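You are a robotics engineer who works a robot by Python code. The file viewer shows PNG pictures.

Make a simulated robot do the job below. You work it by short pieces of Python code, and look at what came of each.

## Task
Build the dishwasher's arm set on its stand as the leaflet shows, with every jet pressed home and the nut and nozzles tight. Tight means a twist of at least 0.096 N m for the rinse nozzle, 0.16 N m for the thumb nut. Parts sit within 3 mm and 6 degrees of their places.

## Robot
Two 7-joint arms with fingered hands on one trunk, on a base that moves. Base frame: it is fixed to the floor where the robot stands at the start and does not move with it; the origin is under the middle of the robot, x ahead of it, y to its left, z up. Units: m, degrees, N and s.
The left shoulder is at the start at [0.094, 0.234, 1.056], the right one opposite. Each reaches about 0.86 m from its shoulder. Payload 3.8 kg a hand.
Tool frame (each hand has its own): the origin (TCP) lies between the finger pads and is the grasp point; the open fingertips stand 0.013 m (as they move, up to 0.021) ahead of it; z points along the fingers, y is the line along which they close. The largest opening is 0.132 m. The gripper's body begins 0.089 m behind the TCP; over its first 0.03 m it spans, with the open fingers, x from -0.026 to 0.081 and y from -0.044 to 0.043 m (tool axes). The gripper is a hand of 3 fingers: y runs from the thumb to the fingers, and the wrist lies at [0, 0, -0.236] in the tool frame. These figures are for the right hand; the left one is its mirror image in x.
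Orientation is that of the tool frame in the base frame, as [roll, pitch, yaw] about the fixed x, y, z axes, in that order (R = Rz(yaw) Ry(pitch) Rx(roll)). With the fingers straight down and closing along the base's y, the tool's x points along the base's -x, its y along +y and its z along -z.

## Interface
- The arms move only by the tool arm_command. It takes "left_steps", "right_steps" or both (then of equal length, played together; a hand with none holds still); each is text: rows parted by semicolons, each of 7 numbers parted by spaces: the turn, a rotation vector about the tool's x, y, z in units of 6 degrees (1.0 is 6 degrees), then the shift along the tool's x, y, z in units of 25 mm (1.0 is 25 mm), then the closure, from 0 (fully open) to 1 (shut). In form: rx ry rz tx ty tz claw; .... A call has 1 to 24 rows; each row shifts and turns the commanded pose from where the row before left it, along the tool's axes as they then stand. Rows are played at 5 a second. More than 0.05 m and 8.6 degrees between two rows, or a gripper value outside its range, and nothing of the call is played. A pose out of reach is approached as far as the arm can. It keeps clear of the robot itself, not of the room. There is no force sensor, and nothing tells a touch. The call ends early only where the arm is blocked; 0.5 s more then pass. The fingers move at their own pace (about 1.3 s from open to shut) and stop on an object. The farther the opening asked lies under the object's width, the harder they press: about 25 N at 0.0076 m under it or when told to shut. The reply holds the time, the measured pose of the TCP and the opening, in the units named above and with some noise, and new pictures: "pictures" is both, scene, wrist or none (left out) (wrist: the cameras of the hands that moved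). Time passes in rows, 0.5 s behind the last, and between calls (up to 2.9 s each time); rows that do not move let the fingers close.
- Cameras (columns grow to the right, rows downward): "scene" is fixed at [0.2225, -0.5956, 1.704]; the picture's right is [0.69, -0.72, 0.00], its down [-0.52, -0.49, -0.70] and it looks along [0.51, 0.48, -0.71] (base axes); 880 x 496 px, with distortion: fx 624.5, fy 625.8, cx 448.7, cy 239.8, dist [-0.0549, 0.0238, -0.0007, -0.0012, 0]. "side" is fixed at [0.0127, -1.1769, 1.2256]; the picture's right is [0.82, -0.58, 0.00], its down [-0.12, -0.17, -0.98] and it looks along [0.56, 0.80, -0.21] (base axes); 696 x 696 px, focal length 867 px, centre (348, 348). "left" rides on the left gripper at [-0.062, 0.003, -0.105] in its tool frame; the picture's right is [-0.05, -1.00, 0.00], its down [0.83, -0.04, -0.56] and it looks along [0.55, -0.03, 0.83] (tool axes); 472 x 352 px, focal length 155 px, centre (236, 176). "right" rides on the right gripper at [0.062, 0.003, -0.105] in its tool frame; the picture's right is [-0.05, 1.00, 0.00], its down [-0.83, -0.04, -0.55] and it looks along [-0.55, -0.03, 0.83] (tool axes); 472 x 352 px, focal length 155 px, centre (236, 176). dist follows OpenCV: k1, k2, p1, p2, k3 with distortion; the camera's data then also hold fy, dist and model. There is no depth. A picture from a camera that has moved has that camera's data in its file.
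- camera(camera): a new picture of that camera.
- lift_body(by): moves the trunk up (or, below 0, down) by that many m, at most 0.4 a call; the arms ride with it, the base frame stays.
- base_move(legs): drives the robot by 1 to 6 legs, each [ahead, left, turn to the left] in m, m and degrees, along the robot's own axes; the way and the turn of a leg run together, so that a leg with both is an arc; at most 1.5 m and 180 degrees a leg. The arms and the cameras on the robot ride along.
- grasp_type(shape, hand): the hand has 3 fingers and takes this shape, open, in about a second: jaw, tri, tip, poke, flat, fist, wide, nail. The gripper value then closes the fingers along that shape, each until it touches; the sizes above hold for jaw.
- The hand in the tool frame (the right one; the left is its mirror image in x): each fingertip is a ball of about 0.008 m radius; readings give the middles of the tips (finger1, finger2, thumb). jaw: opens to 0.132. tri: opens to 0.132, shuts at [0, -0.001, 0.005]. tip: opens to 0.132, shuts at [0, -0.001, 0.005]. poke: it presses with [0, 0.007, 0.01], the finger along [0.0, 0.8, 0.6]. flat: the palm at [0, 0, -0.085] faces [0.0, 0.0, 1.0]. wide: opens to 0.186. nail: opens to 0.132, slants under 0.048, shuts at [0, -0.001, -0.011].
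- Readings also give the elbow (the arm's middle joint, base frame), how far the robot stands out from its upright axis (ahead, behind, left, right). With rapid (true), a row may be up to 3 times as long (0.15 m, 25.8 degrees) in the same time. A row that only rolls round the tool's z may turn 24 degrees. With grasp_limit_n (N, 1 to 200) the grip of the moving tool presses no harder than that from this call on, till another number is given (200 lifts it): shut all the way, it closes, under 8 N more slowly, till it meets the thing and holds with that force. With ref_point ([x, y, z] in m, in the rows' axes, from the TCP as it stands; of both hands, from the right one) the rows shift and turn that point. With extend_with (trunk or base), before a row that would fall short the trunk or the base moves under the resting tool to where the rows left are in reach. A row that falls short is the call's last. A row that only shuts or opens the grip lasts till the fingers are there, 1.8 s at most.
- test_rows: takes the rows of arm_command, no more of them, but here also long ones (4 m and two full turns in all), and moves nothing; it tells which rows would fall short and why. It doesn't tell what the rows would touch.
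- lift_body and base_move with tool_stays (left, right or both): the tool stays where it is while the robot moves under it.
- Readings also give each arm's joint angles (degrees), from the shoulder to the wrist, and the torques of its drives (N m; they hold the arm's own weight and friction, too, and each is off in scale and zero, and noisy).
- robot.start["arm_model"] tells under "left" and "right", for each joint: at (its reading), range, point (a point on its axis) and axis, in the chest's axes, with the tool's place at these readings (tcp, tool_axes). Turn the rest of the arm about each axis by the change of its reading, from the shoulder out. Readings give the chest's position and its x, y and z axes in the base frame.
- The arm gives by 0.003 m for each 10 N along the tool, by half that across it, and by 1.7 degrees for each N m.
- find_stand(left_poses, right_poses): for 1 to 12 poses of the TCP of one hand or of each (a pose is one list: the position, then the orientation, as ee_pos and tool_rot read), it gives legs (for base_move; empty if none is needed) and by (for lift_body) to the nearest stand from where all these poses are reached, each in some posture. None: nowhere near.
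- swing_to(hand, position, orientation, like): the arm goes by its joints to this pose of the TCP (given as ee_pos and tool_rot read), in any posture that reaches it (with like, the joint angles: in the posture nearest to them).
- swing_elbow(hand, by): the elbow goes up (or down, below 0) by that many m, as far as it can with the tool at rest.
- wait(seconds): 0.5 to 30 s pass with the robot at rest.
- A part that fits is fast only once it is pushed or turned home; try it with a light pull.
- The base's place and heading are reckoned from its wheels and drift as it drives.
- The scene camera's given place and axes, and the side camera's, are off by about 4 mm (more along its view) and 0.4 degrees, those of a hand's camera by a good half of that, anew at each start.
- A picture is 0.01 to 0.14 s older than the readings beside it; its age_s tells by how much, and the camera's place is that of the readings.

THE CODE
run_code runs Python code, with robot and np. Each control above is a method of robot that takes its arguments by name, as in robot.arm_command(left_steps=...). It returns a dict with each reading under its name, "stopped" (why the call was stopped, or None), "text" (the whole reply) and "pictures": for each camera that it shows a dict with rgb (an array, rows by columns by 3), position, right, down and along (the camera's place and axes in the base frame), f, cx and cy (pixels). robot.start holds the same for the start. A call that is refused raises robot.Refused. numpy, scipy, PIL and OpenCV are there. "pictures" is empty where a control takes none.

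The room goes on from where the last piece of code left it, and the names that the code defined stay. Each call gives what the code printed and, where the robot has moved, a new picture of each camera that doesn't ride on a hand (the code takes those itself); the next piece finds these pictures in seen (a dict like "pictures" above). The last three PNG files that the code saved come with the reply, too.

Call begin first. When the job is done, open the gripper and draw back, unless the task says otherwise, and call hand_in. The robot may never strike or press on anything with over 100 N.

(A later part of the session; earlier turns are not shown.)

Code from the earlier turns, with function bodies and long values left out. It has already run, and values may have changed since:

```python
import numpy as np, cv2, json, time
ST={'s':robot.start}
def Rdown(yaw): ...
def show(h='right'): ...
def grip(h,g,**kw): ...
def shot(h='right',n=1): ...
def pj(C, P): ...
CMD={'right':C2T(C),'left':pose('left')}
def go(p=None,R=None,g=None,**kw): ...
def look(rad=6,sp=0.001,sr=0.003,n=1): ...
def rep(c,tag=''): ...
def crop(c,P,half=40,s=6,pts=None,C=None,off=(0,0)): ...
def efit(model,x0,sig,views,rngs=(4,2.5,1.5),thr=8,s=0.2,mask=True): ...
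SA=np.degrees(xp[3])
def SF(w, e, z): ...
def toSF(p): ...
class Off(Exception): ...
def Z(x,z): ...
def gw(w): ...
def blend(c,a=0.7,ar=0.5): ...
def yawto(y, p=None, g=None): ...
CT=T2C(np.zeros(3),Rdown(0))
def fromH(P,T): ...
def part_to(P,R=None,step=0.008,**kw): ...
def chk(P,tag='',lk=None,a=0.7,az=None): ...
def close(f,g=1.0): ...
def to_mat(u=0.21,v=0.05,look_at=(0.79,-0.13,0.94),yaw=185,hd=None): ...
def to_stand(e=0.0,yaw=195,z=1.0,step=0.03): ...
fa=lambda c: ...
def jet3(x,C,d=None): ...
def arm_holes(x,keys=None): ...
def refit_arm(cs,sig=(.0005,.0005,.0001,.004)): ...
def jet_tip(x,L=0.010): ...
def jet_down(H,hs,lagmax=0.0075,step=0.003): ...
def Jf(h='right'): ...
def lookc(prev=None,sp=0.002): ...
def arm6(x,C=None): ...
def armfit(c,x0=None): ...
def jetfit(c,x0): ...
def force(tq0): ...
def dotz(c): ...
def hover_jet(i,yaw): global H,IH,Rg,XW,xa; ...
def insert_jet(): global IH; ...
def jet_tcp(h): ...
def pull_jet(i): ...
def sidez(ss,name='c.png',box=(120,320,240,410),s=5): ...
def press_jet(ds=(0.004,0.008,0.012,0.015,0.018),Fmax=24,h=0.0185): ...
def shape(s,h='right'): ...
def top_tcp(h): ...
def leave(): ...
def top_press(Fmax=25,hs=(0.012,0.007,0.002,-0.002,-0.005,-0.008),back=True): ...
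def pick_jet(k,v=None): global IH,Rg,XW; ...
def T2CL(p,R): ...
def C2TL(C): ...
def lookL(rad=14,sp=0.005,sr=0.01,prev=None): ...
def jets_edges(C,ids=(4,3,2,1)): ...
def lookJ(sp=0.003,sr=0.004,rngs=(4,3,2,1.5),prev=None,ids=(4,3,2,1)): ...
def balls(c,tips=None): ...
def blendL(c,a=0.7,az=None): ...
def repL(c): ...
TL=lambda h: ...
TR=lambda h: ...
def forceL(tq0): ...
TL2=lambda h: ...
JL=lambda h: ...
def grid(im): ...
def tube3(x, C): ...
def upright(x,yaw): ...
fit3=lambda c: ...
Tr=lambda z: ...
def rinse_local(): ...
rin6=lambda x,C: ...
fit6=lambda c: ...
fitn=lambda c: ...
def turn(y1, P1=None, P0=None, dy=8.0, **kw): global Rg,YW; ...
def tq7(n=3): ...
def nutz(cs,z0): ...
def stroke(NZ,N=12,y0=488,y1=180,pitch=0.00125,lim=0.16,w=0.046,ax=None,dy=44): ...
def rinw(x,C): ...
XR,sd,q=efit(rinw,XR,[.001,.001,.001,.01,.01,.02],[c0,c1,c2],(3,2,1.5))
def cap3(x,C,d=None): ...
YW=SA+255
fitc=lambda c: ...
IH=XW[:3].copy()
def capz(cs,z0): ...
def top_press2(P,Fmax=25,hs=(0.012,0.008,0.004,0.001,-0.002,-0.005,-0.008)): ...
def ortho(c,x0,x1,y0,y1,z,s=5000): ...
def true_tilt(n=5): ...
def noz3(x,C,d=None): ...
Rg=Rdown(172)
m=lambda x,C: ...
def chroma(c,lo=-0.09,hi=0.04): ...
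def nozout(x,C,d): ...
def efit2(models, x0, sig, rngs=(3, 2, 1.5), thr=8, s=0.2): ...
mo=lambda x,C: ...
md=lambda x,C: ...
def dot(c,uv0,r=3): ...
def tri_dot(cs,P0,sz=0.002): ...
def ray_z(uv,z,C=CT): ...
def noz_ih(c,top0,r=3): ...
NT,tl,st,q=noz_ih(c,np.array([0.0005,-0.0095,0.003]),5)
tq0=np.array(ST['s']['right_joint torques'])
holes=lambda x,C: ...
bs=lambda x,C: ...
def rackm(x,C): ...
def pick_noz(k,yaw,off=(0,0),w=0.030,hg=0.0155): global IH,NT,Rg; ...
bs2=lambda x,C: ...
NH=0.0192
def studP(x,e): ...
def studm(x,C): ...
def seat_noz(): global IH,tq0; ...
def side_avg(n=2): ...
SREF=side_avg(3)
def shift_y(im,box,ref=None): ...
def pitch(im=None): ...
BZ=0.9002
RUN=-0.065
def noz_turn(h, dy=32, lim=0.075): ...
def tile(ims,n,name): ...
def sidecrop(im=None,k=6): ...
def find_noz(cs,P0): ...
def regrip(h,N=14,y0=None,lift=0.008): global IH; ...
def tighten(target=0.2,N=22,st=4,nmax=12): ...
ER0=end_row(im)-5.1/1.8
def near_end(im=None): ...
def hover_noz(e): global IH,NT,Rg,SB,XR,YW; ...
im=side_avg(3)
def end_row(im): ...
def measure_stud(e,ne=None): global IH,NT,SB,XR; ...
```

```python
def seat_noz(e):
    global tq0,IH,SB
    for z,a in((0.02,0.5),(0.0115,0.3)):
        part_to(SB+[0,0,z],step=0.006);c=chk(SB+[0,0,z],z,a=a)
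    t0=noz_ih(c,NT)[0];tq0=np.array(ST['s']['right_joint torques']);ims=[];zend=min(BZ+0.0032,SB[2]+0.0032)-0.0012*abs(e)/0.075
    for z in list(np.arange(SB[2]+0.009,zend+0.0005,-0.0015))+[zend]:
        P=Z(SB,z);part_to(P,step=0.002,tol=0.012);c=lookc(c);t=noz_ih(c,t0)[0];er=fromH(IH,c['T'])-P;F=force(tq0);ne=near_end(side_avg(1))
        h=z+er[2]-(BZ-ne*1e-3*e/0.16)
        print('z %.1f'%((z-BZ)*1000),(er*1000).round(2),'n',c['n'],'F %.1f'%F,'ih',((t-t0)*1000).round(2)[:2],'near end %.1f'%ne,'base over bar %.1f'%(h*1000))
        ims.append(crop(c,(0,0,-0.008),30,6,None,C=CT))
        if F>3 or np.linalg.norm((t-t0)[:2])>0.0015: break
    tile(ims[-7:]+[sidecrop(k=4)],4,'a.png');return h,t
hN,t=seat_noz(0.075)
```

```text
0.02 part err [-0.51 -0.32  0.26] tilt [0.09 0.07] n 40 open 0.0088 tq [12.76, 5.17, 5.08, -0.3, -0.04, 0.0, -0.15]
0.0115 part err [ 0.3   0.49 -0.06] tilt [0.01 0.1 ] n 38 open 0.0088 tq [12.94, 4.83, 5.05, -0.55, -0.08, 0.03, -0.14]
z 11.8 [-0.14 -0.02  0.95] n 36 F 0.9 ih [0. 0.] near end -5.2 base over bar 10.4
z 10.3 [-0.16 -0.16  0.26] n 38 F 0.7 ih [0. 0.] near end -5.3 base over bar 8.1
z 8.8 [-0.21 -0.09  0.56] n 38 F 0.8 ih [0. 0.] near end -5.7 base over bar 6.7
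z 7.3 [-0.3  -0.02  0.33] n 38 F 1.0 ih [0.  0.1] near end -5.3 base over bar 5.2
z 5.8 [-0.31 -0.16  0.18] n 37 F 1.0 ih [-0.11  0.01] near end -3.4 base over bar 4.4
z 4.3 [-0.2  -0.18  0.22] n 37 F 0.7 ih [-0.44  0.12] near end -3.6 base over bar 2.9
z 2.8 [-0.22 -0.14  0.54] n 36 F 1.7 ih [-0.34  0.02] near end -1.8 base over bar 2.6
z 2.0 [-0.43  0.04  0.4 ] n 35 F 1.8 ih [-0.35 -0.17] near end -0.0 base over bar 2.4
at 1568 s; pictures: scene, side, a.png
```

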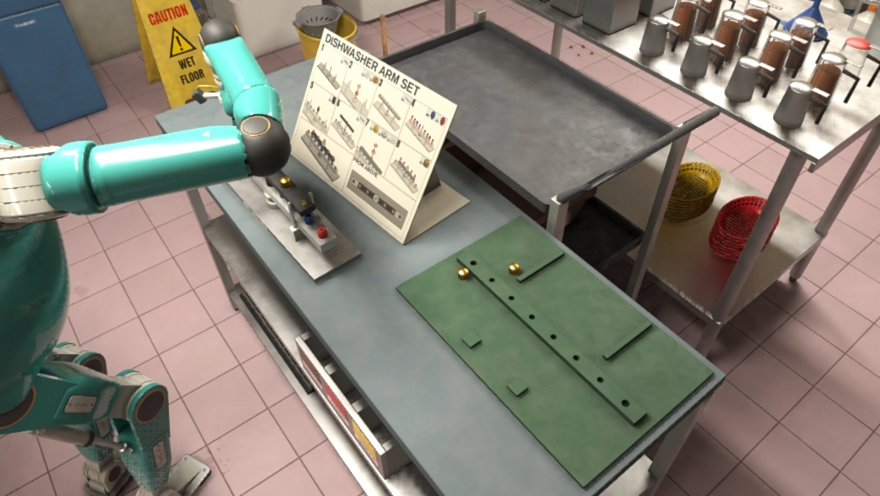

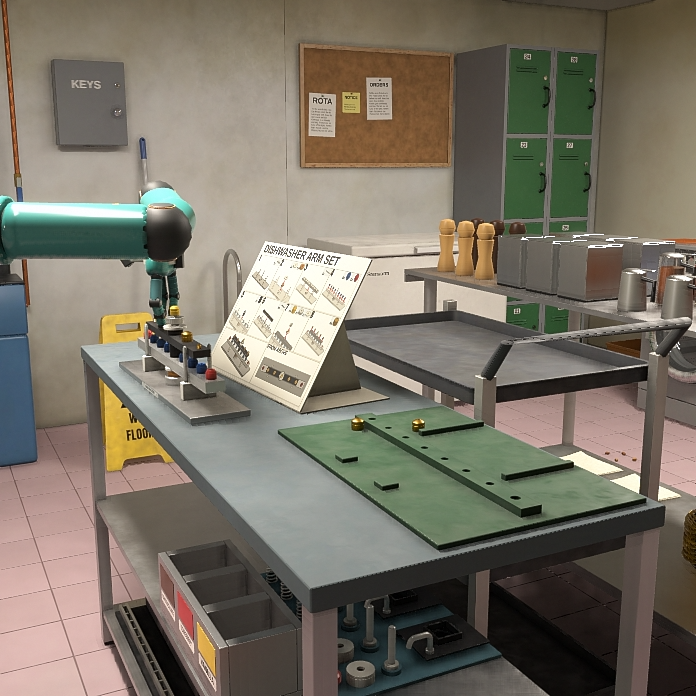

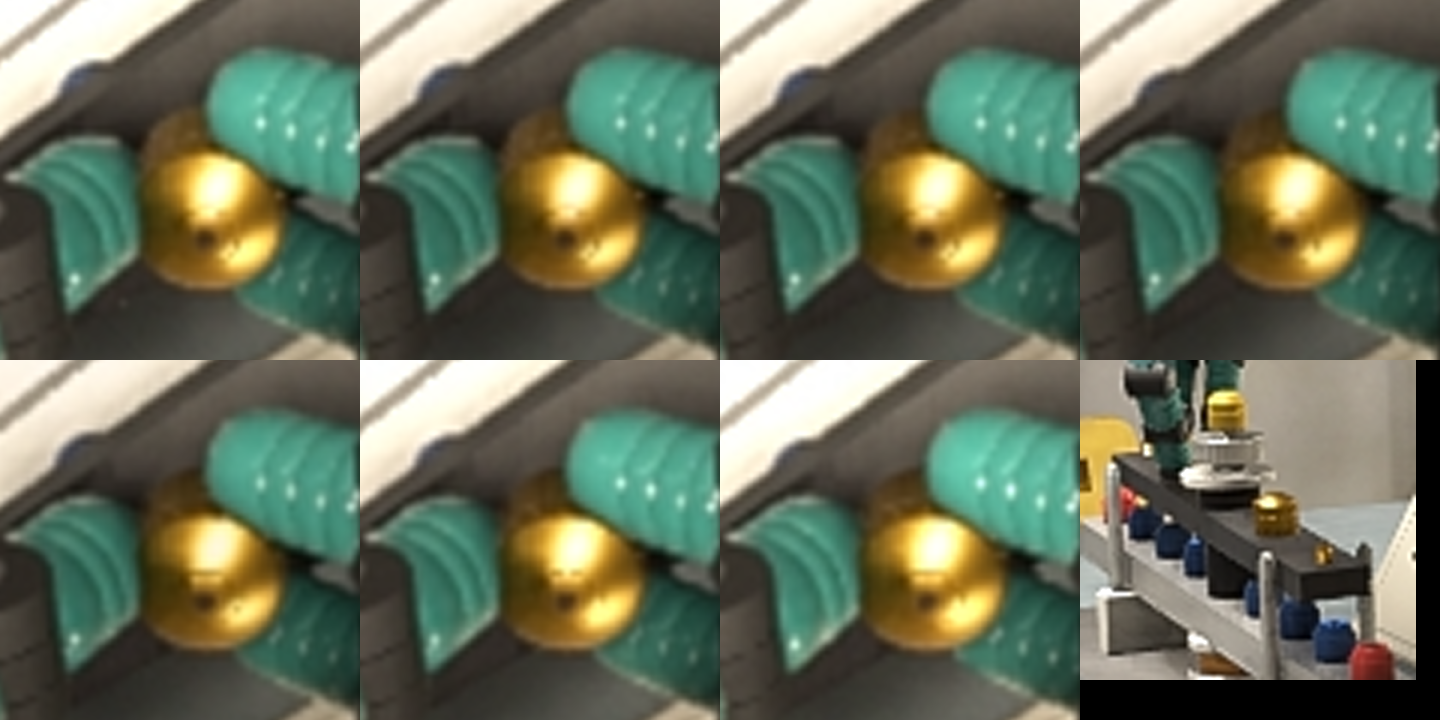

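```python
IHN=np.array([-0.0004,-0.0026,-0.0150])
def screw_noz(h,lift=0.008,w=0.027):
    ims=[];part_to(Z(SB,BZ+h),step=0.001,tol=0.012)
    for k in range(6):
        hit,h=noz_turn(h,dy=27 if h<0.0013 else 40);print(hit,round(h*1000,2),'near end %.1f'%near_end(),ST['s']['right_fingertips'])
        if hit: break
        grip('right',gw(w));h=max(h,0.0003);c=regrip(h,lift=lift);ims.append(crop(c,(0,0,-0.008),30,6,None,C=CT))
    c=lookc();tile(ims+[crop(c,(0,0,-0.008),30,6,None,C=CT),sidecrop(k=4)],4,'a.png');return hit
SB=SF(0.0014,0.075,BZ);IH[:2]=t[:2];print(screw_noz(0.003))
```

```text
459:-0.01/-1.7 419:-0.04/-2.1 379:-0.08/-1.6 339:-0.02/-1.0 299:-0.11/-0.1 259:-0.10/0.9 219:-0.01/0.2 182:-0.01/0.5
False 2.12 near end -3.3 [[0.0124, 0.0112, 0.004], [-0.0121, 0.0131, 0.0049], [-0.0002, -0.0126, 0.0034]]
 nozzle off its level place [0.13 0.58 0.3 ] res 0.28 [-0.26, -0.17, -0.13, -0.24] [43, 25, 41, 42]
closed 0.0096 [[0.0118, 0.0131, 0.0047], [-0.0121, 0.0131, 0.0055], [0.0005, -0.0132, 0.0041]]
 ih [-0.12 -2.93  4.2 ] -0.25 hand err [-0.23 -0.33  0.33] 36
   459:-0.01/1.6 419:-0.08/1.0 379:-0.01/1.4 339:-0.08/1.2 299:-0.01/0.7 259:-0.11/0.2 219:-0.01/1.3 181:-0.01/-0.8
False 1.23 near end -3.1 [[0.0118, 0.0131, 0.0047], [-0.0119, 0.0132, 0.0052], [0.0005, -0.0132, 0.0041]]
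 nozzle off its level place [-0.24  0.63  0.19] res 0.28 [-0.24, -0.16, -0.14, -0.22] [44, 25, 38, 43]
closed 0.0127 [[0.013, 0.0127, 0.0038], [-0.0123, 0.0123, 0.0046], [0.0008, -0.0141, 0.0029]]
 ih [ 0.81 -1.94  4.2 ] -0.25 hand err [-1.1   0.01  1.17] 37
   472:-0.01/1.4 445:-0.07/0.3 418:-0.08/0.6 391:-0.01/1.3 364:-0.01/1.4 337:-0.01/0.5 310:-0.01/0.9 283:-0.10/0.4 256:-0.01/0.8 229:-0.01/0.5 202:-0.02/1.3 181:-0.01/0.2
False 0.35 near end -1.2 [[0.0116, 0.0124, 0.0047], [-0.0123, 0.0123, 0.0046], [-0.0003, -0.0139, 0.0038]]
 nozzle off its level place [-0.68  0.39 -0.08] res 0.42 [-0.24, -0.16, -0.15, -0.23] [42, 25, 37, 43]
closed 0.0107 [[0.0117, 0.0128, 0.0055], [-0.012, 0.0116, 0.0055], [0.0005, -0.0137, 0.0034]]
 ih [ 0.36 -2.2   4.2 ] -0.24 hand err [-0.45 -0.01  1.17] 37
   471:-0.04/-1.2 444:-0.01/-0.9 417:-0.01/-0.7 390:0.01/-0.2 363:0.04/-0.8 336:0.07/-0.4 309:0.10/-3.0
True -0.17 near end -1.3 [[0.0113, 0.0074, 0.0049], [-0.0114, 0.0162, 0.0061], [-0.0006, -0.0123, 0.0027]]
True
at 1659 s; pictures: scene, side, a.png
```

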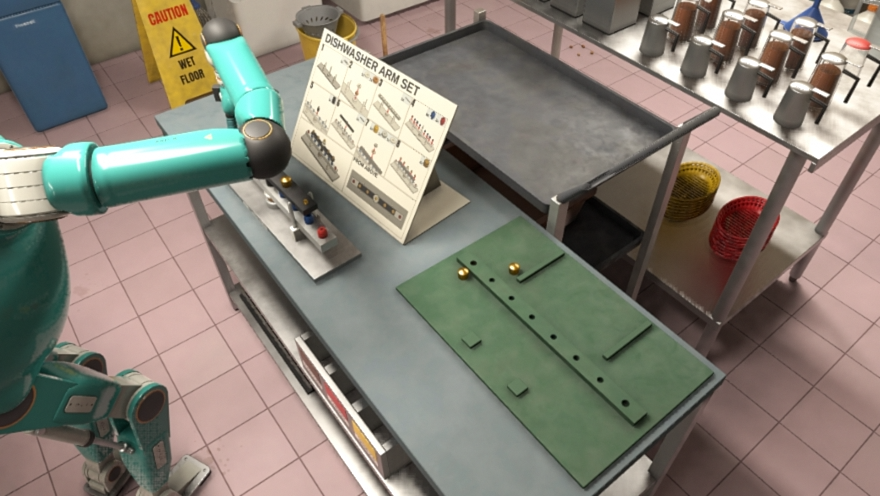

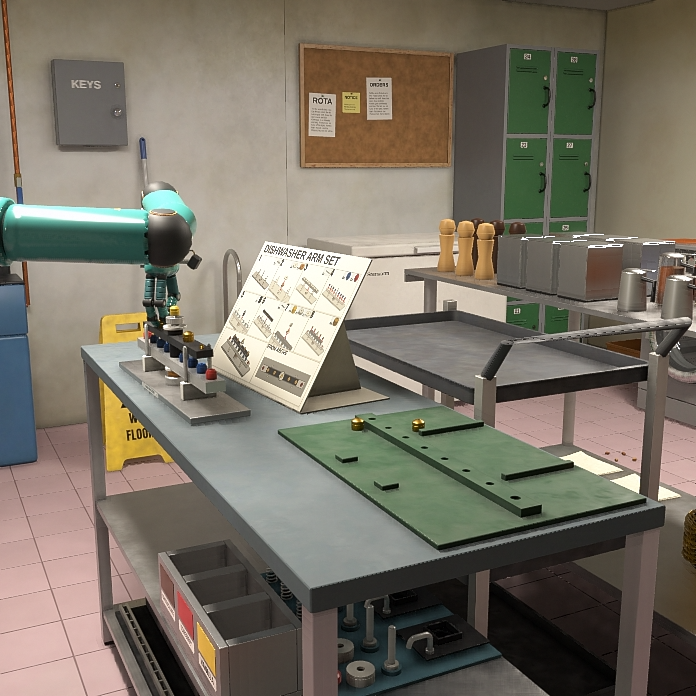

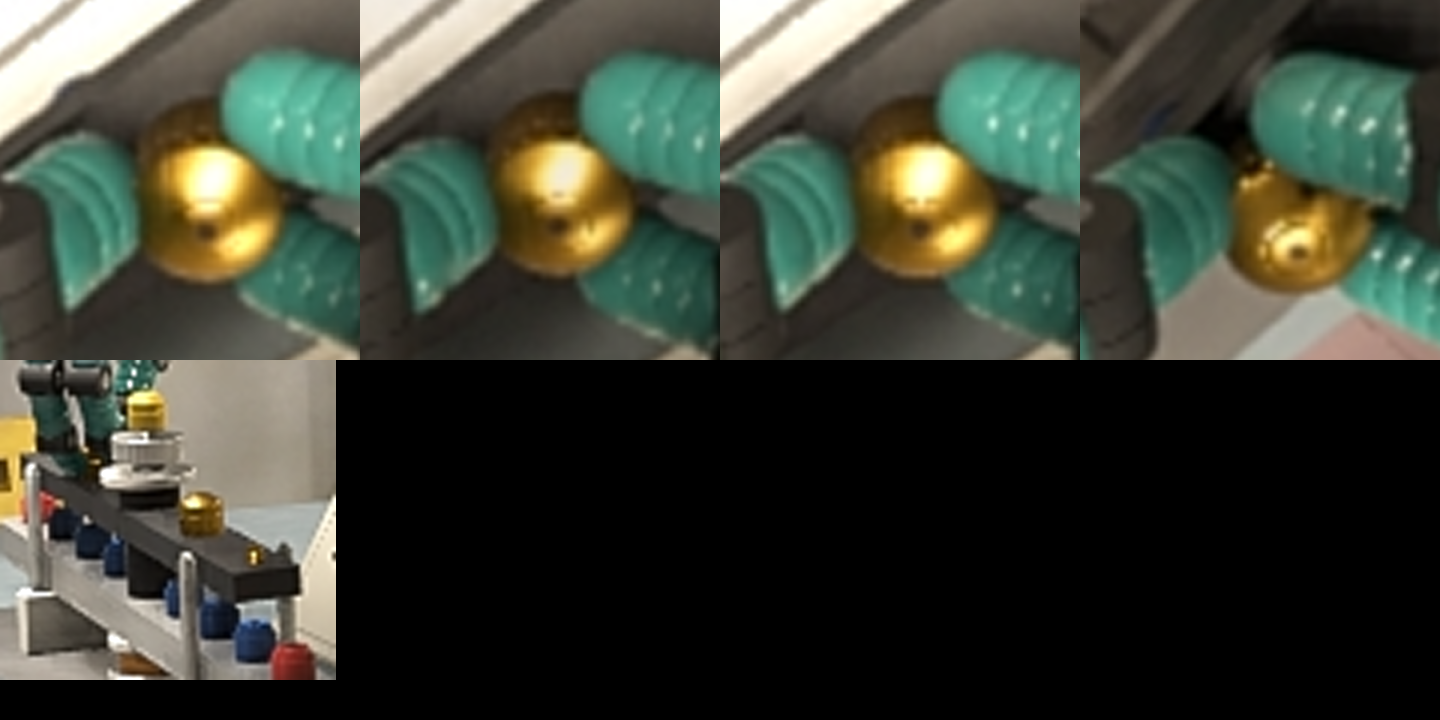

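```python
def fresh_grip(y0,wask=0.003,lift=0.008):
    global IH
    grip('right',gw(0.029));IH=IHN.copy();zl=BZ+lift;part_to(Z(SB,zl),step=0.004);cs=[]
    for y in ([255,200] if YW>250 else [200,255])+[435]+([y0] if y0!=435 else []):
        if abs(y-YW)>1: turn(y,Z(SB,zl))
        c=look()
        if c['n']>14: cs.append(c)
    P,res,st=find_noz(cs,Z(SB,BZ+NH));d=P-Z(SB,BZ+NH);print(' nozzle at',(toSF(P)*1000).round(2),'res %.2f'%res,st,[c['n'] for c in cs],'near end %.1f'%near_end())
    if res>1.5 or np.abs(d[:2]).max()>0.006 or abs(d[2])>0.008: tile([crop(c,P,25,8,[P]) for c in cs],4,'a.png');raise Off('nozzle not found')
    if c['n']>20: p,R=CMD['right'];CMD['right']=(p+0.35*(c['T'][0]-p),R)
    part_to(P-[0,0,NH],step=0.003);close(12);close(200,gw(wask));return P
def tighten2(target=0.19,st=4,nmax=14):
    for k in range(nmax):
        turn(YW-st,tol=0.012);t=tq7(2)-RUN;f=ST['s']['right_fingertips'];print('  %d twist %.2f'%(YW,t),'tips y',[round(a[1]*1000,1) for a in f],'z',[round(a[2]*1000,1) for a in f])
        if t>target or abs(f[0][1]-f[1][1])>0.009: break
    return t
P=fresh_grip(435);c0=lookc();t=tighten2();c=lookc();tile([crop(c0,(0,0,-0.008),30,8,None,C=CT),crop(c,(0,0,-0.008),30,8,None,C=CT),sidecrop()],3,'a.png')
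```

```text
nozzle at [ -1.44  75.44 919.33] res 0.42 [-0.18, -0.24, -0.14] [25, 42, 40] near end 0.4
closed 0.0116 [[0.0119, 0.012, 0.0054], [-0.012, 0.0129, 0.0051], [0.0008, -0.0138, 0.0031]]
closed 0.0114 [[0.0115, 0.0113, 0.0059], [-0.012, 0.0129, 0.0051], [-0.0003, -0.0132, 0.003]]
  431 twist -0.01 tips y [11.1, 12.9, -13.2] z [4.7, 5.1, 3.0]
  427 twist -0.03 tips y [10.6, 14.0, -13.2] z [5.0, 5.3, 3.0]
  423 twist 0.07 tips y [10.6, 14.0, -11.8] z [5.0, 5.3, 3.6]
  419 twist 0.12 tips y [9.1, 14.0, -11.9] z [5.4, 5.3, 1.5]
  415 twist 0.17 tips y [9.1, 14.0, -11.9] z [5.4, 5.3, 1.5]
  411 twist 0.20 tips y [9.1, 14.0, -11.9] z [5.4, 5.3, 1.5]
at 1683 s; pictures: scene, side, a.png
```

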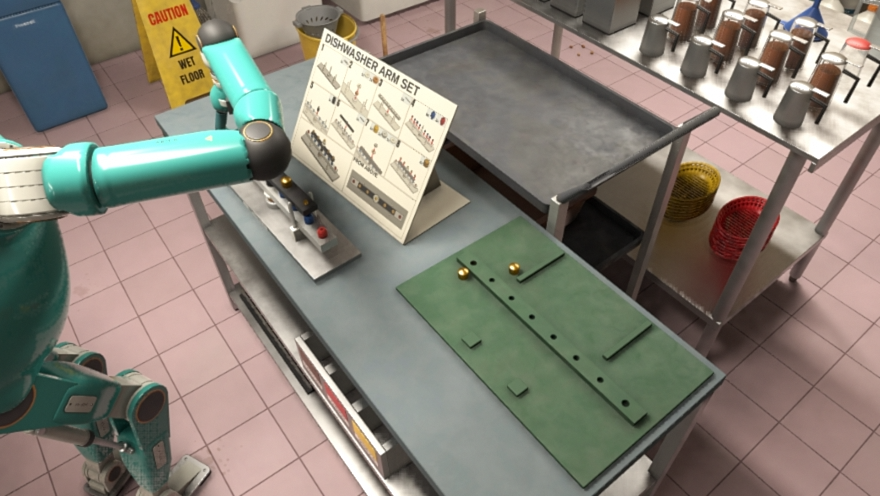

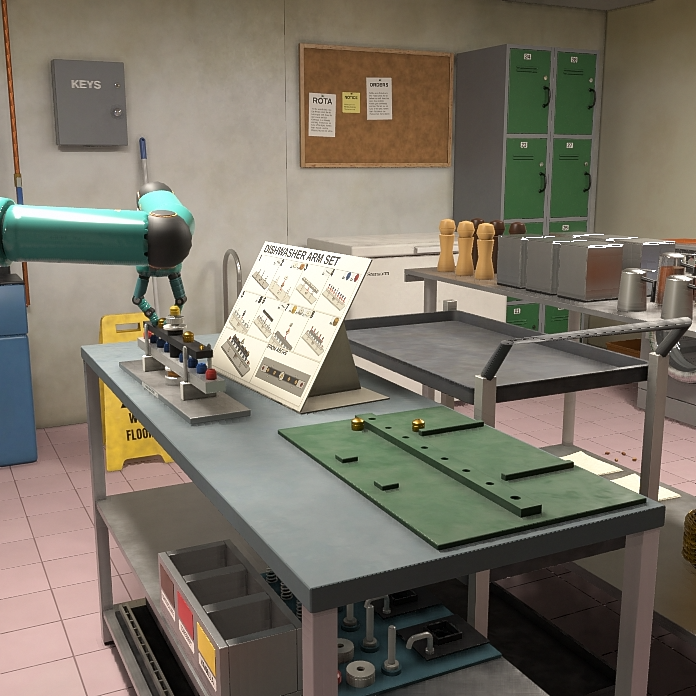

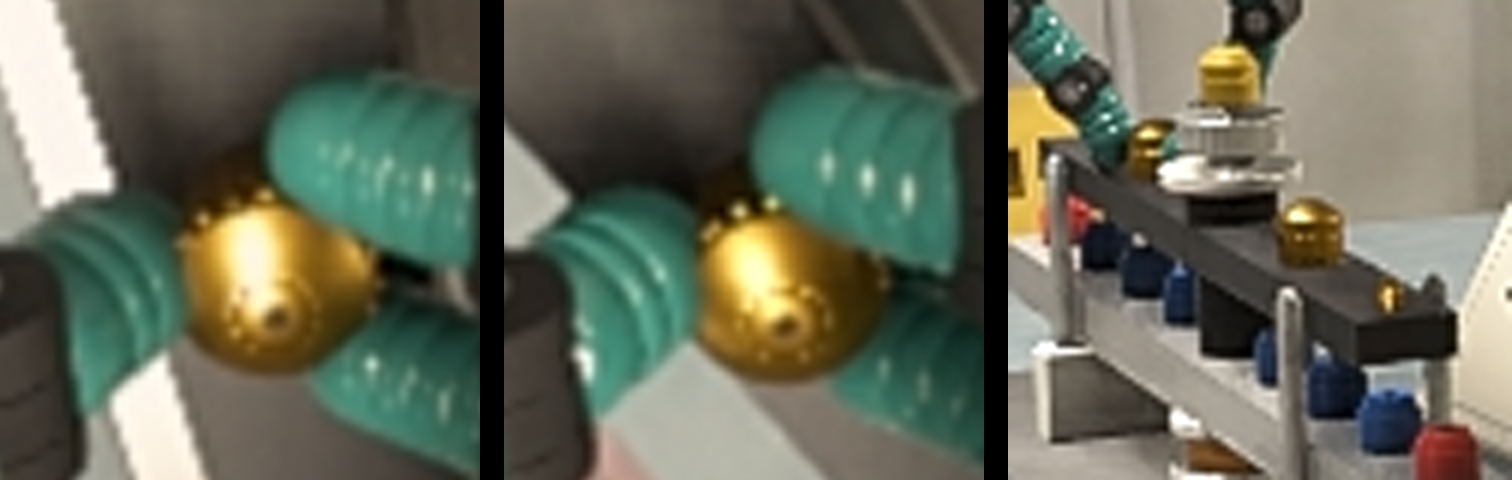

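```python
print(YW,ST['s']['right_opening'],tq7(2)-RUN)
def leave_noz():
    grip('right',gw(0.027),grasp_limit_n=14);print('rest %.2f'%(tq7(2)-RUN));go(CMD['right'][0]+[0,0,0.02],step=0.004);go(Z(CMD['right'][0],0.995),step=0.012)
leave_noz();print('near end %.1f'%near_end())
SB=SF(0.001,-0.075,BZ);IH=IHN.copy();turn(255,fromH(IH,CMD['right']));part_to(Z(SB,0.98),step=0.02);c=look();rep(c);blend(c,0.7,0.5)
part_to(Z(SB,0.935),step=0.012);c=look();rep(c);blend(c,0.4,0.3)
P=fresh_grip(435);c0=lookc();t=tighten2();c=lookc();tile([crop(c0,(0,0,-0.008),30,8,None,C=CT),crop(c,(0,0,-0.008),30,8,None,C=CT),sidecrop()],3,'a.png')
```

```text
411 0.011 0.165
rest -0.07
near end 0.3
 [682.29 276.51 996.47] [  -0.05    0.09 -104.75] n 53 cam-cmd [-1.37  0.19  1.47] [0.09 0.04 0.25]
 [683.15 275.87 950.15] [  -0.1    -0.02 -104.78] n 37 cam-cmd [-0.51 -0.44  0.15] [-0.02  0.1   0.22]
 nozzle at [  0.91 -75.05 919.74] res 0.48 [-0.16, -0.3, -0.18] [34, 53, 29] near end 0.4
closed 0.0097 [[0.0119, 0.012, 0.0051], [-0.0123, 0.013, 0.0068], [-0.0004, -0.0137, 0.0034]]
closed 0.0092 [[0.0114, 0.011, 0.0057], [-0.0122, 0.0121, 0.005], [-0.0004, -0.0137, 0.0034]]
  431 twist 0.07 tips y [11.0, 12.4, -12.9] z [5.7, 6.1, 3.9]
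  427 twist 0.15 tips y [11.0, 12.4, -12.9] z [5.7, 6.1, 3.9]
  423 twist 0.21 tips y [10.0, 12.4, -12.9] z [3.5, 6.1, 3.9]
at 1714 s; pictures: scene, side, a.png
```

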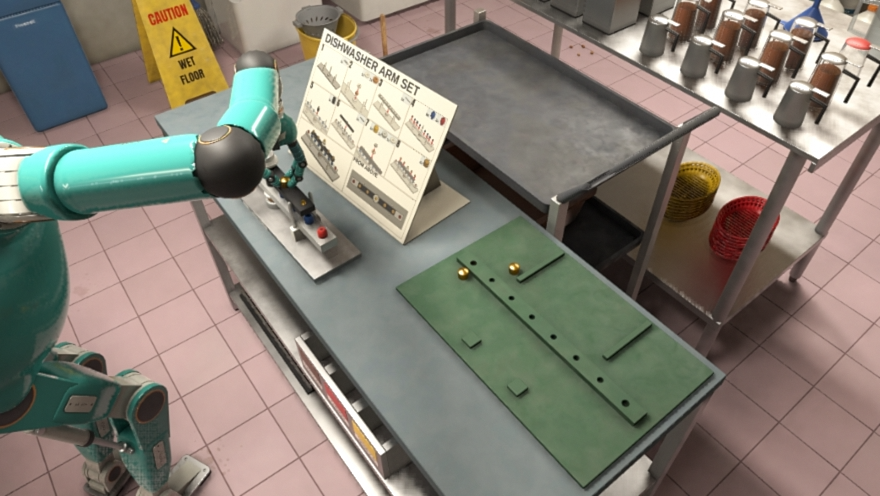

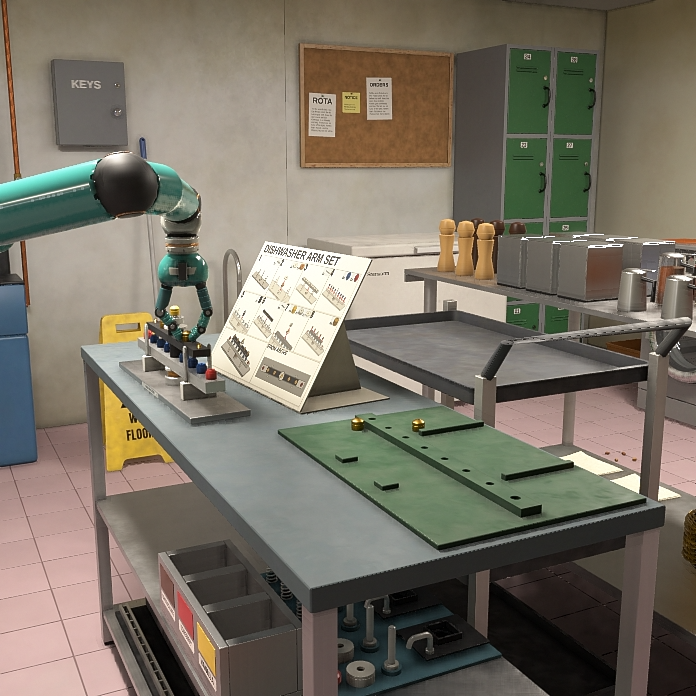

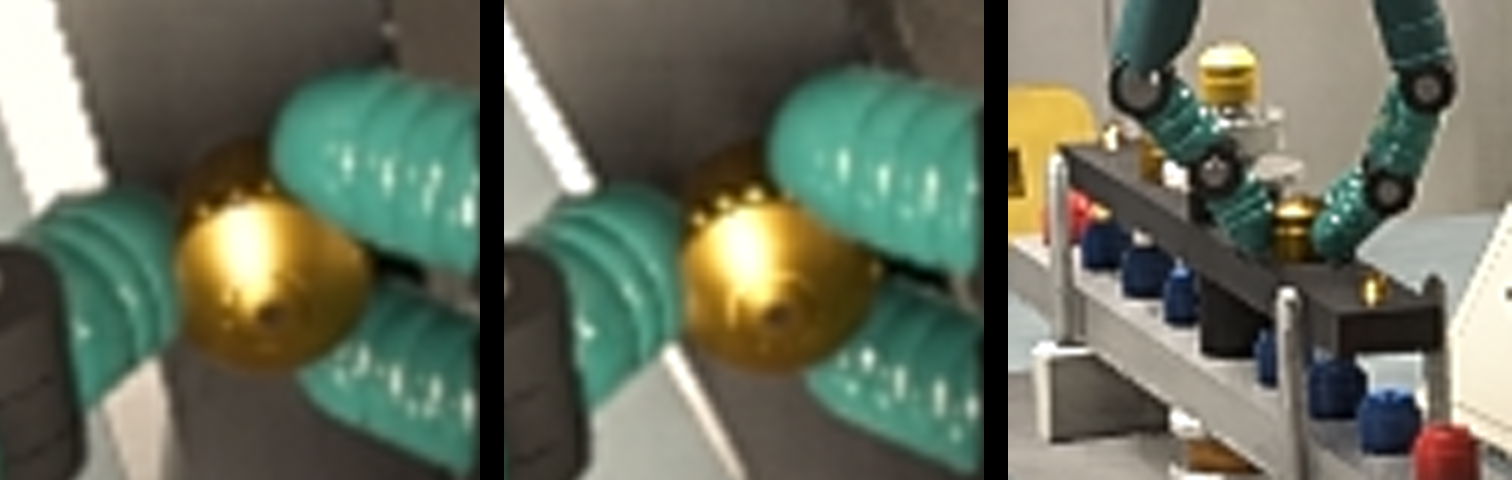

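```python
leave_noz();print('near end %.1f'%near_end())
to_mat(0.21,0.07);pick_noz('n3',250,w=0.028)
```

```text
rest -0.07
near end 0.3
matfix 1.5 -1.5 score 310 next 183
(202, 0.143)
fix [ 1.6  0.4 -0.4] -0.67
 [ 890.39 -141.99  870.07] [  -0.45    1.34 -109.32] n (81, 0.352) cam-cmd [-0.26 -0.59 -4.93] [1.34 0.44 0.69]
 [ 889.47 -140.92  845.69] [  -0.02    0.23 -109.69] n (73, 0.171) cam-cmd [-1.18  0.47  0.69] [0.23 0.02 0.31]
 [ 890.1  -141.72  829.35] [   0.24    0.2  -110.07] n (71, 0.201) cam-cmd [-0.56 -0.32  0.35] [ 0.2  -0.23 -0.07]
nozzle [-2.1  -0.24 -0.  ] [-0.16 -0.09  0.15  0.08] [-0.23, -0.22]
F -0.1 [ 888.88 -141.24  816.21] [  -0.06    0.04 -109.59] n (61, 0.128) cam-cmd [0.32 0.39 0.95] [-0.06  0.17  0.44]
F 0.1 [ 888.74 -141.46  811.64] [  -0.02   -0.02 -109.64] n (56, 0.128) cam-cmd [0.18 0.17 0.38] [-0.12  0.14  0.4 ]
before [ 0.21 -2.71  3.31] [-0.1  -2.94  3.31] [0.0369 0.0257] -0.22 (7, 0.085)
closed 0.0114 [[0.0124, 0.0101, 0.0046], [-0.0112, 0.0151, 0.0044], [0.0002, -0.0142, 0.004]]
ih [-0.72 -2.44  3.17] [0. 0.] -0.22 (0, None)
ih [-0.72 -2.44  3.17] [ 0.0327 -0.0181] -0.21 (8, 0.022) [[0.0124, 0.0101, 0.0046], [-0.0112, 0.0151, 0.0044], [0.0002, -0.0142, 0.004]] 0.0113
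at 1744 s; pictures: scene, side, a.png
```

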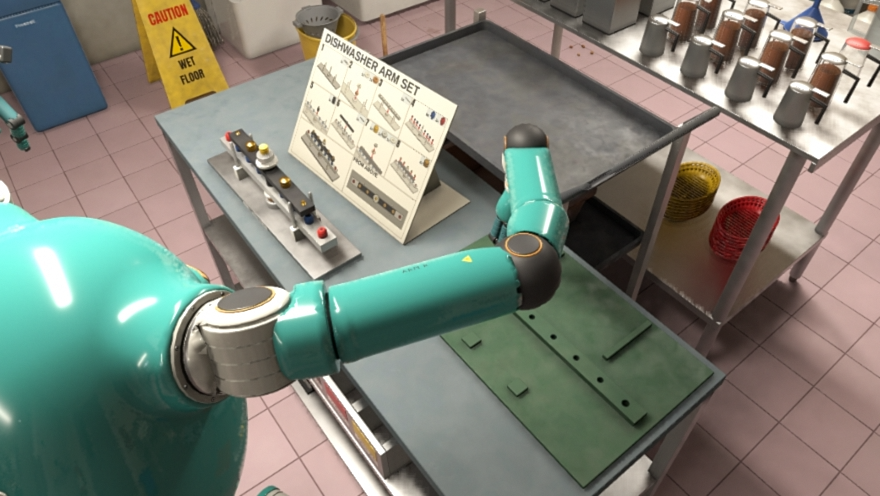

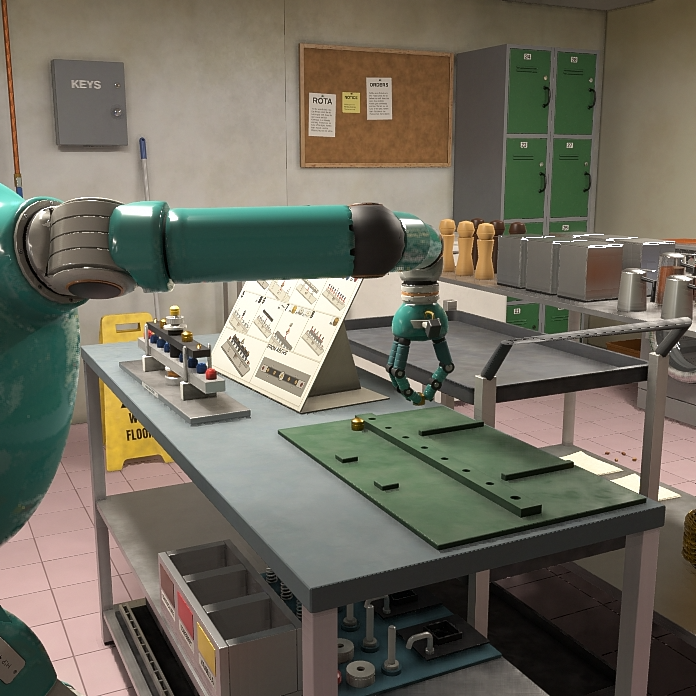

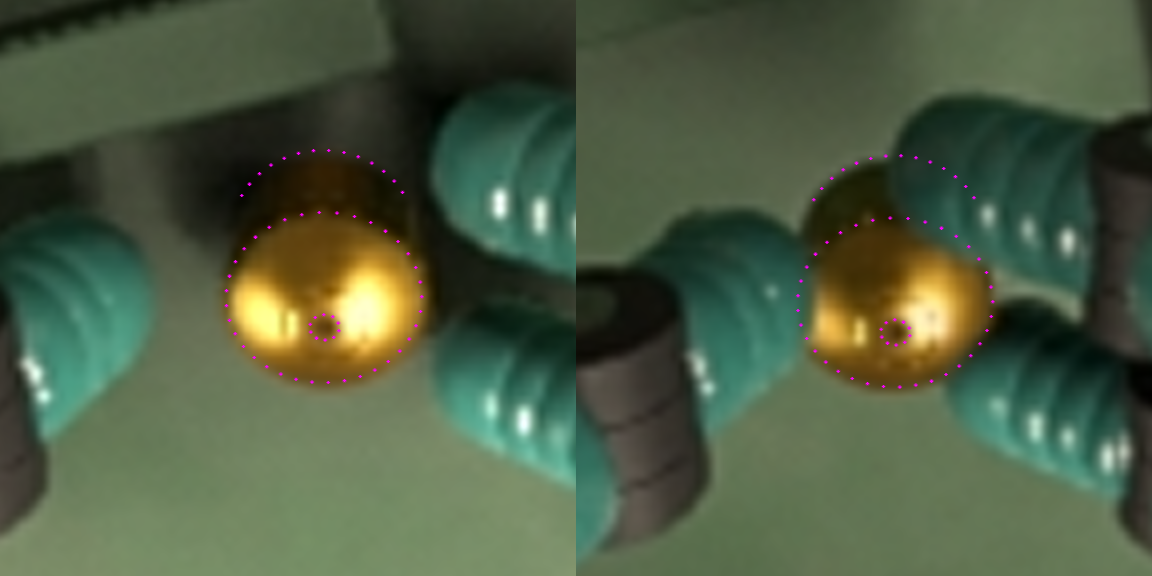

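```python
close(200,gw(0.005));c=shot();NT,tl,st,q=noz_ih(c,NT);print('ih',(NT*1000).round(2),tl,st,q);IH=NT-[0,0,NH]
if c['open']<0.006: raise Off('lost?')
e=-0.145;to_stand(0.6*e,195);YW=200.;Rg=Rdown(YW);yawto(YW,SF(0,e,1.0));c=look();rep(c);blend(c,0.8,0.7)
measure_stud(e)
```

```text
closed 0.011 [[0.0124, 0.0101, 0.0046], [-0.0117, 0.0132, 0.0044], [0.0, -0.0127, 0.0043]]
ih [-0.73 -2.63  3.17] [ 0.0336 -0.0101] -0.23 (8, 0.044)
n 64
fix [-1.3 -1.9  2.9] -0.46
 [ 671.95  208.33 1000.68] [   0.1    -0.34 -160.1 ] n 55 cam-cmd [-0.4   0.4   0.68] [-0.34 -0.1  -0.1 ]
near end 0.3
 [670.01 204.86 967.84] [   0.04   -0.48 -160.2 ] n 43 cam-cmd [ 0.66 -0.63 -0.59] [-0.48 -0.04 -0.2 ]
 [671.46 206.06 968.16] [   0.07   -0.25 -104.45] n 54 cam-cmd [-0.04 -0.78 -0.26] [-0.25 -0.07  0.04]
 [666.23 210.42 968.16] [ 0.   -0.08 75.79] n 32 cam-cmd [-0.55  0.85 -0.27] [-0.08 -0.    0.28]
 [664.97 207.41 965.26] [ -0.19  -0.15 129.4 ] n 41 cam-cmd [-1.67  0.31 -3.17] [-0.15  0.19 -0.  ]
  ih [-0.71 -2.34  3.17] [0.022 0.006] -0.27 (7, 0.22)
  ih [-0.59 -2.16  3.17] [ 0.063 -0.001] -0.19 (8, 0.142)
  ih [-0.84 -2.62  3.17] [ 0.051 -0.019] -0.18 (7, 0.08)
  ih [-0.71 -2.34  3.17] [ 0.047 -0.003] -0.21 (7, 0.1)
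bar [ -0.    -0.5  899.63] [ 0.99  0.01 -1.29] (299, 0.163)
stud [-0.04 -0.29  0.58] [0.003  0.0028] (102, 0.249)
stud at [  -3.27 -145.61  899.86] IH [ -1.18  -2.32 -16.03]
right [0.6677, 0.2636, 0.9687] [180.0, 0.0, 136.4] open 0.0107 q [86.3, 92.3, -54.9, 114.1, -78.6, 92.6, -154.8] elb [0.5436, -0.0121, 1.185]
at 1762 s; pictures: scene, side, a.png
```

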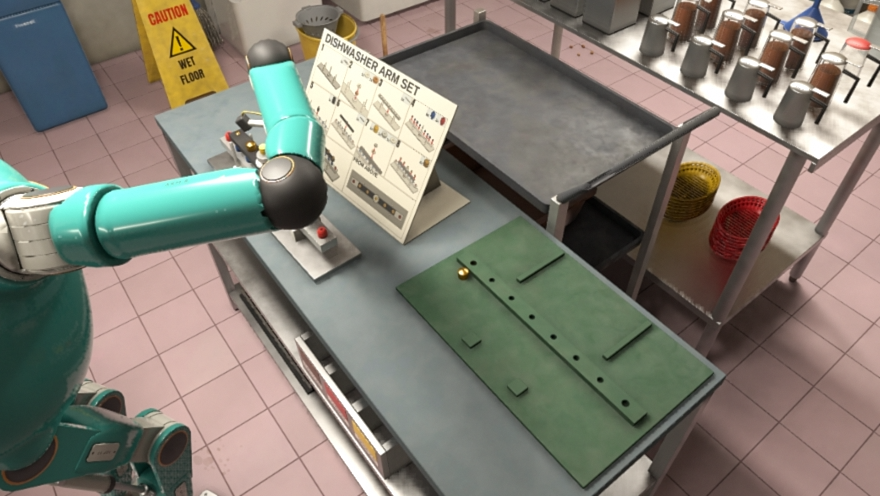

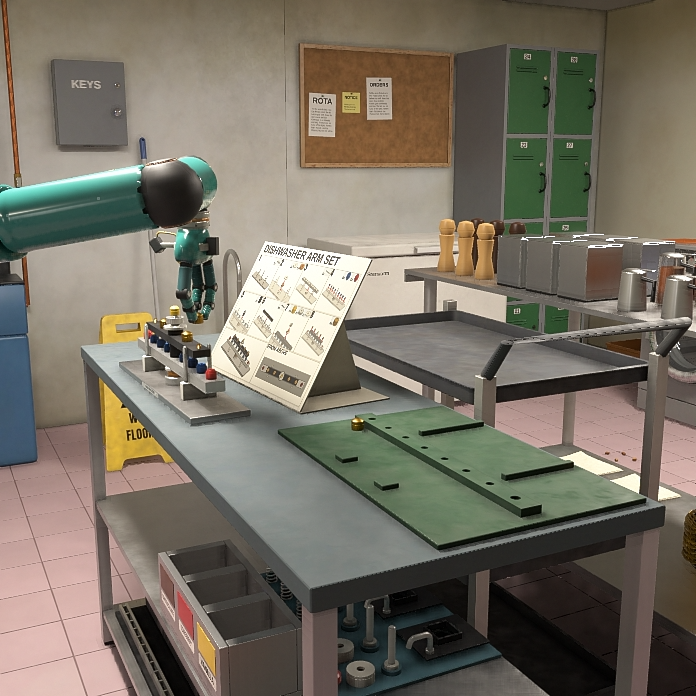

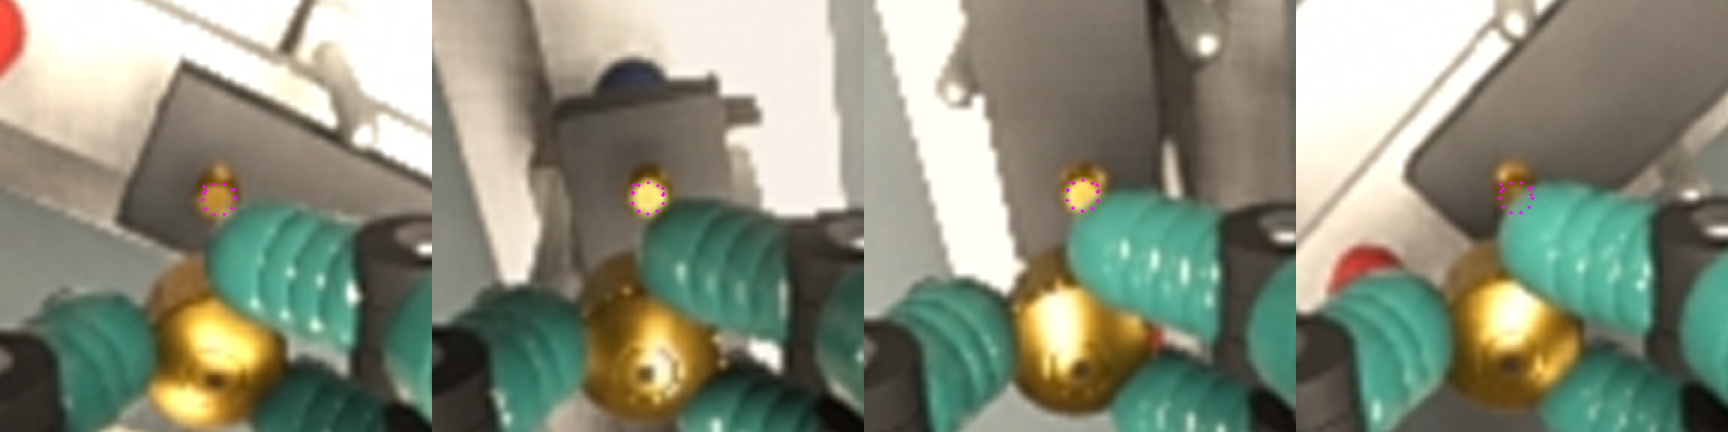

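```python
for i in range(2):
    part_to(SB+[0,0,0.04-0.008*i],step=0.008);c=look();rep(c);blend(c,0.7 if i==0 else 0.4,0.4)
hN,t=seat_noz(e)
```

```text
[665.95 206.98 955.95] [  0.13  -0.04 129.23] n 41 cam-cmd [-0.54 -0.16  0.06] [-0.04 -0.13 -0.17]
 [666.44 207.48 947.78] [  0.18  -0.03 129.23] n 36 cam-cmd [-0.05  0.34 -0.11] [-0.03 -0.18 -0.17]
0.02 part err [-0.15  0.17  0.13] tilt [ 0.1  -0.05] n 36 open 0.0099 tq [9.69, 5.23, 4.93, -1.22, -0.08, -0.01, -0.08]
0.0115 part err [ 0.6  -0.5  -0.16] tilt [ 0.12 -0.06] n 33 open 0.0099 tq [9.76, 5.02, 4.92, -1.33, -0.11, 0.01, -0.06]
z 8.7 [ 0.73 -0.43  0.63] n 33 F 0.7 ih [-0.  0.] near end -1.1 base over bar 10.3
z 7.2 [0.3  0.14 0.61] n 33 F 1.0 ih [-0.  0.] near end -2.3 base over bar 9.9
z 5.7 [0.52 0.08 0.91] n 30 F 1.2 ih [-0.12 -0.09] near end -3.5 base over bar 9.8
z 4.2 [0.53 0.15 0.75] n 29 F 0.7 ih [-0.12 -0.09] near end -5.5 base over bar 9.9
z 2.7 [0.5  0.21 1.04] n 29 F 1.4 ih [-0.   -0.09] near end -6.9 base over bar 10.0
z 1.2 [0.59 0.32 1.24] n 29 F 3.0 ih [-0.22  0.01] near end -7.8 base over bar 9.5
at 1769 s; pictures: scene, side, a.png
```

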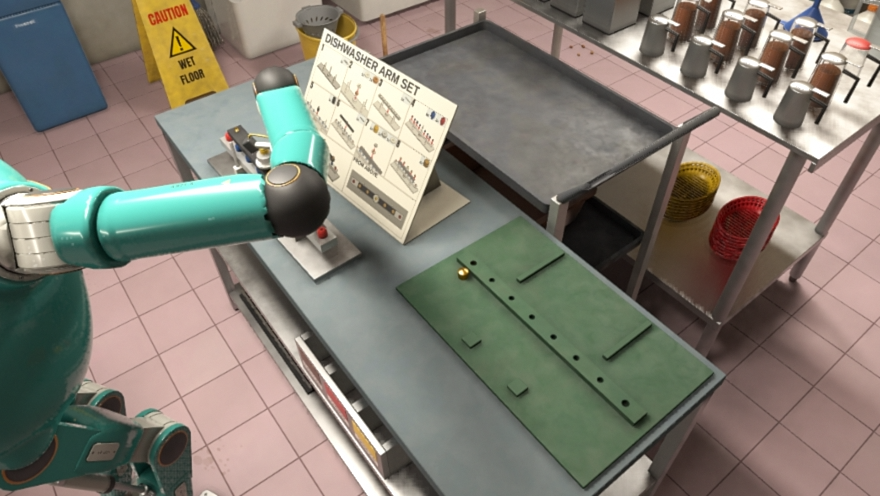

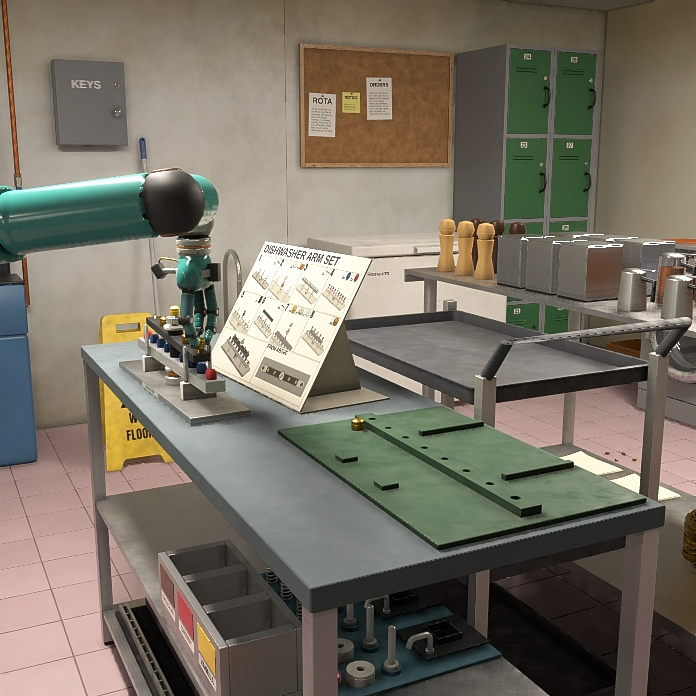

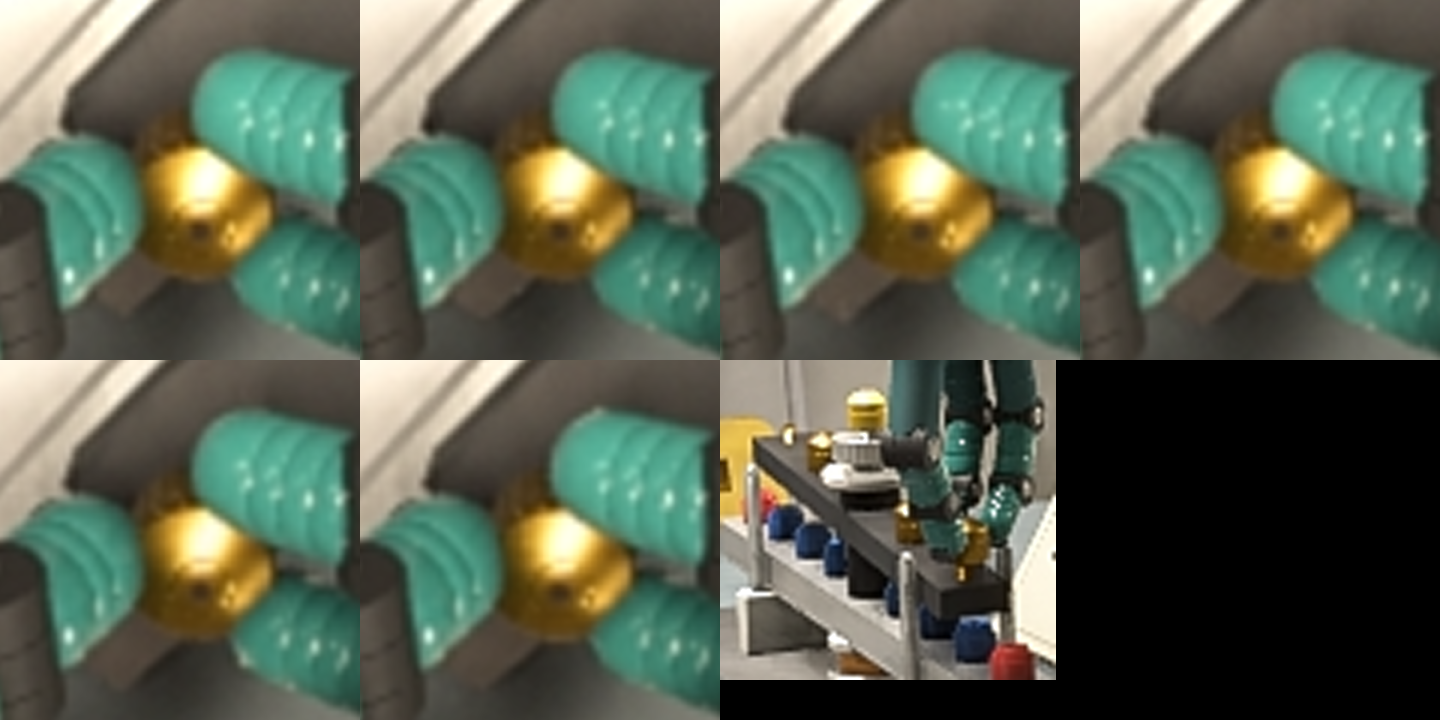

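```python
for z in (0.004,0.008,0.011,0.014):
    part_to(Z(SB,BZ+z),step=0.002,tol=0.012);c=lookc();print(z,((fromH(IH,c['T'])-Z(SB,BZ))*1000).round(2),'near end %.1f'%near_end())
part_to(Z(SB,BZ+0.03),step=0.006);c=look()
NT=noz_ih(c,NT)[0];NT=ray_z(pj(CT,NT)[0],0.0014);print(NT);IH=NT-[0,0,NH]
measure_stud(e)
turn(435,SB+[0,0,0.03]);part_to(SB+[0,0,0.013],step=0.006);c=chk(SB+[0,0,0.013],a=0.0);im=side_avg(4)
tile([cv2.resize(im[318:368,175:225].astype('u1'),None,fx=16,fy=16,interpolation=cv2.INTER_CUBIC),crop(c,(0,0,-0.008),30,13,noz3(np.r_[NT-[0,0,NH],0,0],CT)[0],C=CT)],2,'b.png')
```

```text
0.004 [0.3  0.37 4.31] near end -6.7
0.008 [0.31 0.38 8.04] near end -1.9
0.011 [ 0.39  0.45 11.16] near end 0.4
0.014 [ 0.29  0.54 13.97] near end 0.4
[-0.0017 -0.0028  0.0014]
near end 0.4
 [669.47 204.66 970.38] [   0.04   -0.31 -159.71] n 44 cam-cmd [1.06 0.02 0.05] [-0.31 -0.04  0.29]
 [671.1  204.84 970.38] [   0.17   -0.16 -104.22] n 53 cam-cmd [-0.23 -0.66  0.05] [-0.16 -0.17  0.27]
 [666.69 210.16 970.52] [-0.03  0.14 75.81] n 32 cam-cmd [-0.08 -0.03  0.19] [0.14 0.03 0.3 ]
 [665.36 206.66 971.3 ] [  0.19  -0.04 130.57] n 42 cam-cmd [-0.47 -0.67  0.97] [-0.04 -0.19  0.17]
  ih [-1.79 -2.4   1.4 ] [0.008 0.009] -0.28 (7, 0.241)
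  ih [-1.66 -2.11  1.4 ] [ 0.066 -0.012] -0.17 (8, 0.083)
  ih [-1.8  -2.59  1.4 ] [ 0.071 -0.032] -0.18 (7, 0.054)
  ih [-1.7  -2.69  1.4 ] [-0.002 -0.01 ] -0.21 (8, 0.198)
bar [  0.33   0.56 899.36] [ 0.9   0.06 -1.28] (300, 0.188)
stud [ 0.01 -0.11  0.44] [0.0029 0.0026] (112, 0.149)
stud at [  -2.89 -144.45  899.39] IH [ -2.1   -2.39 -17.8 ]
right [0.668, 0.2619, 0.9711] [179.8, 0.2, 137.5] open 0.0099 q [85.4, 92.2, -54.1, 114.0, -78.8, 92.8, -156.1] elb [0.5451, -0.0108, 1.1879]
 part err [-0.2  -0.59  0.25] tilt [-0.21 -0.13] n 21 open 0.0099 tq [9.53, 4.96, 4.87, -1.2, -0.14, -0.02, -0.07]
at 1793 s; pictures: scene, side, a.png, b.png
```

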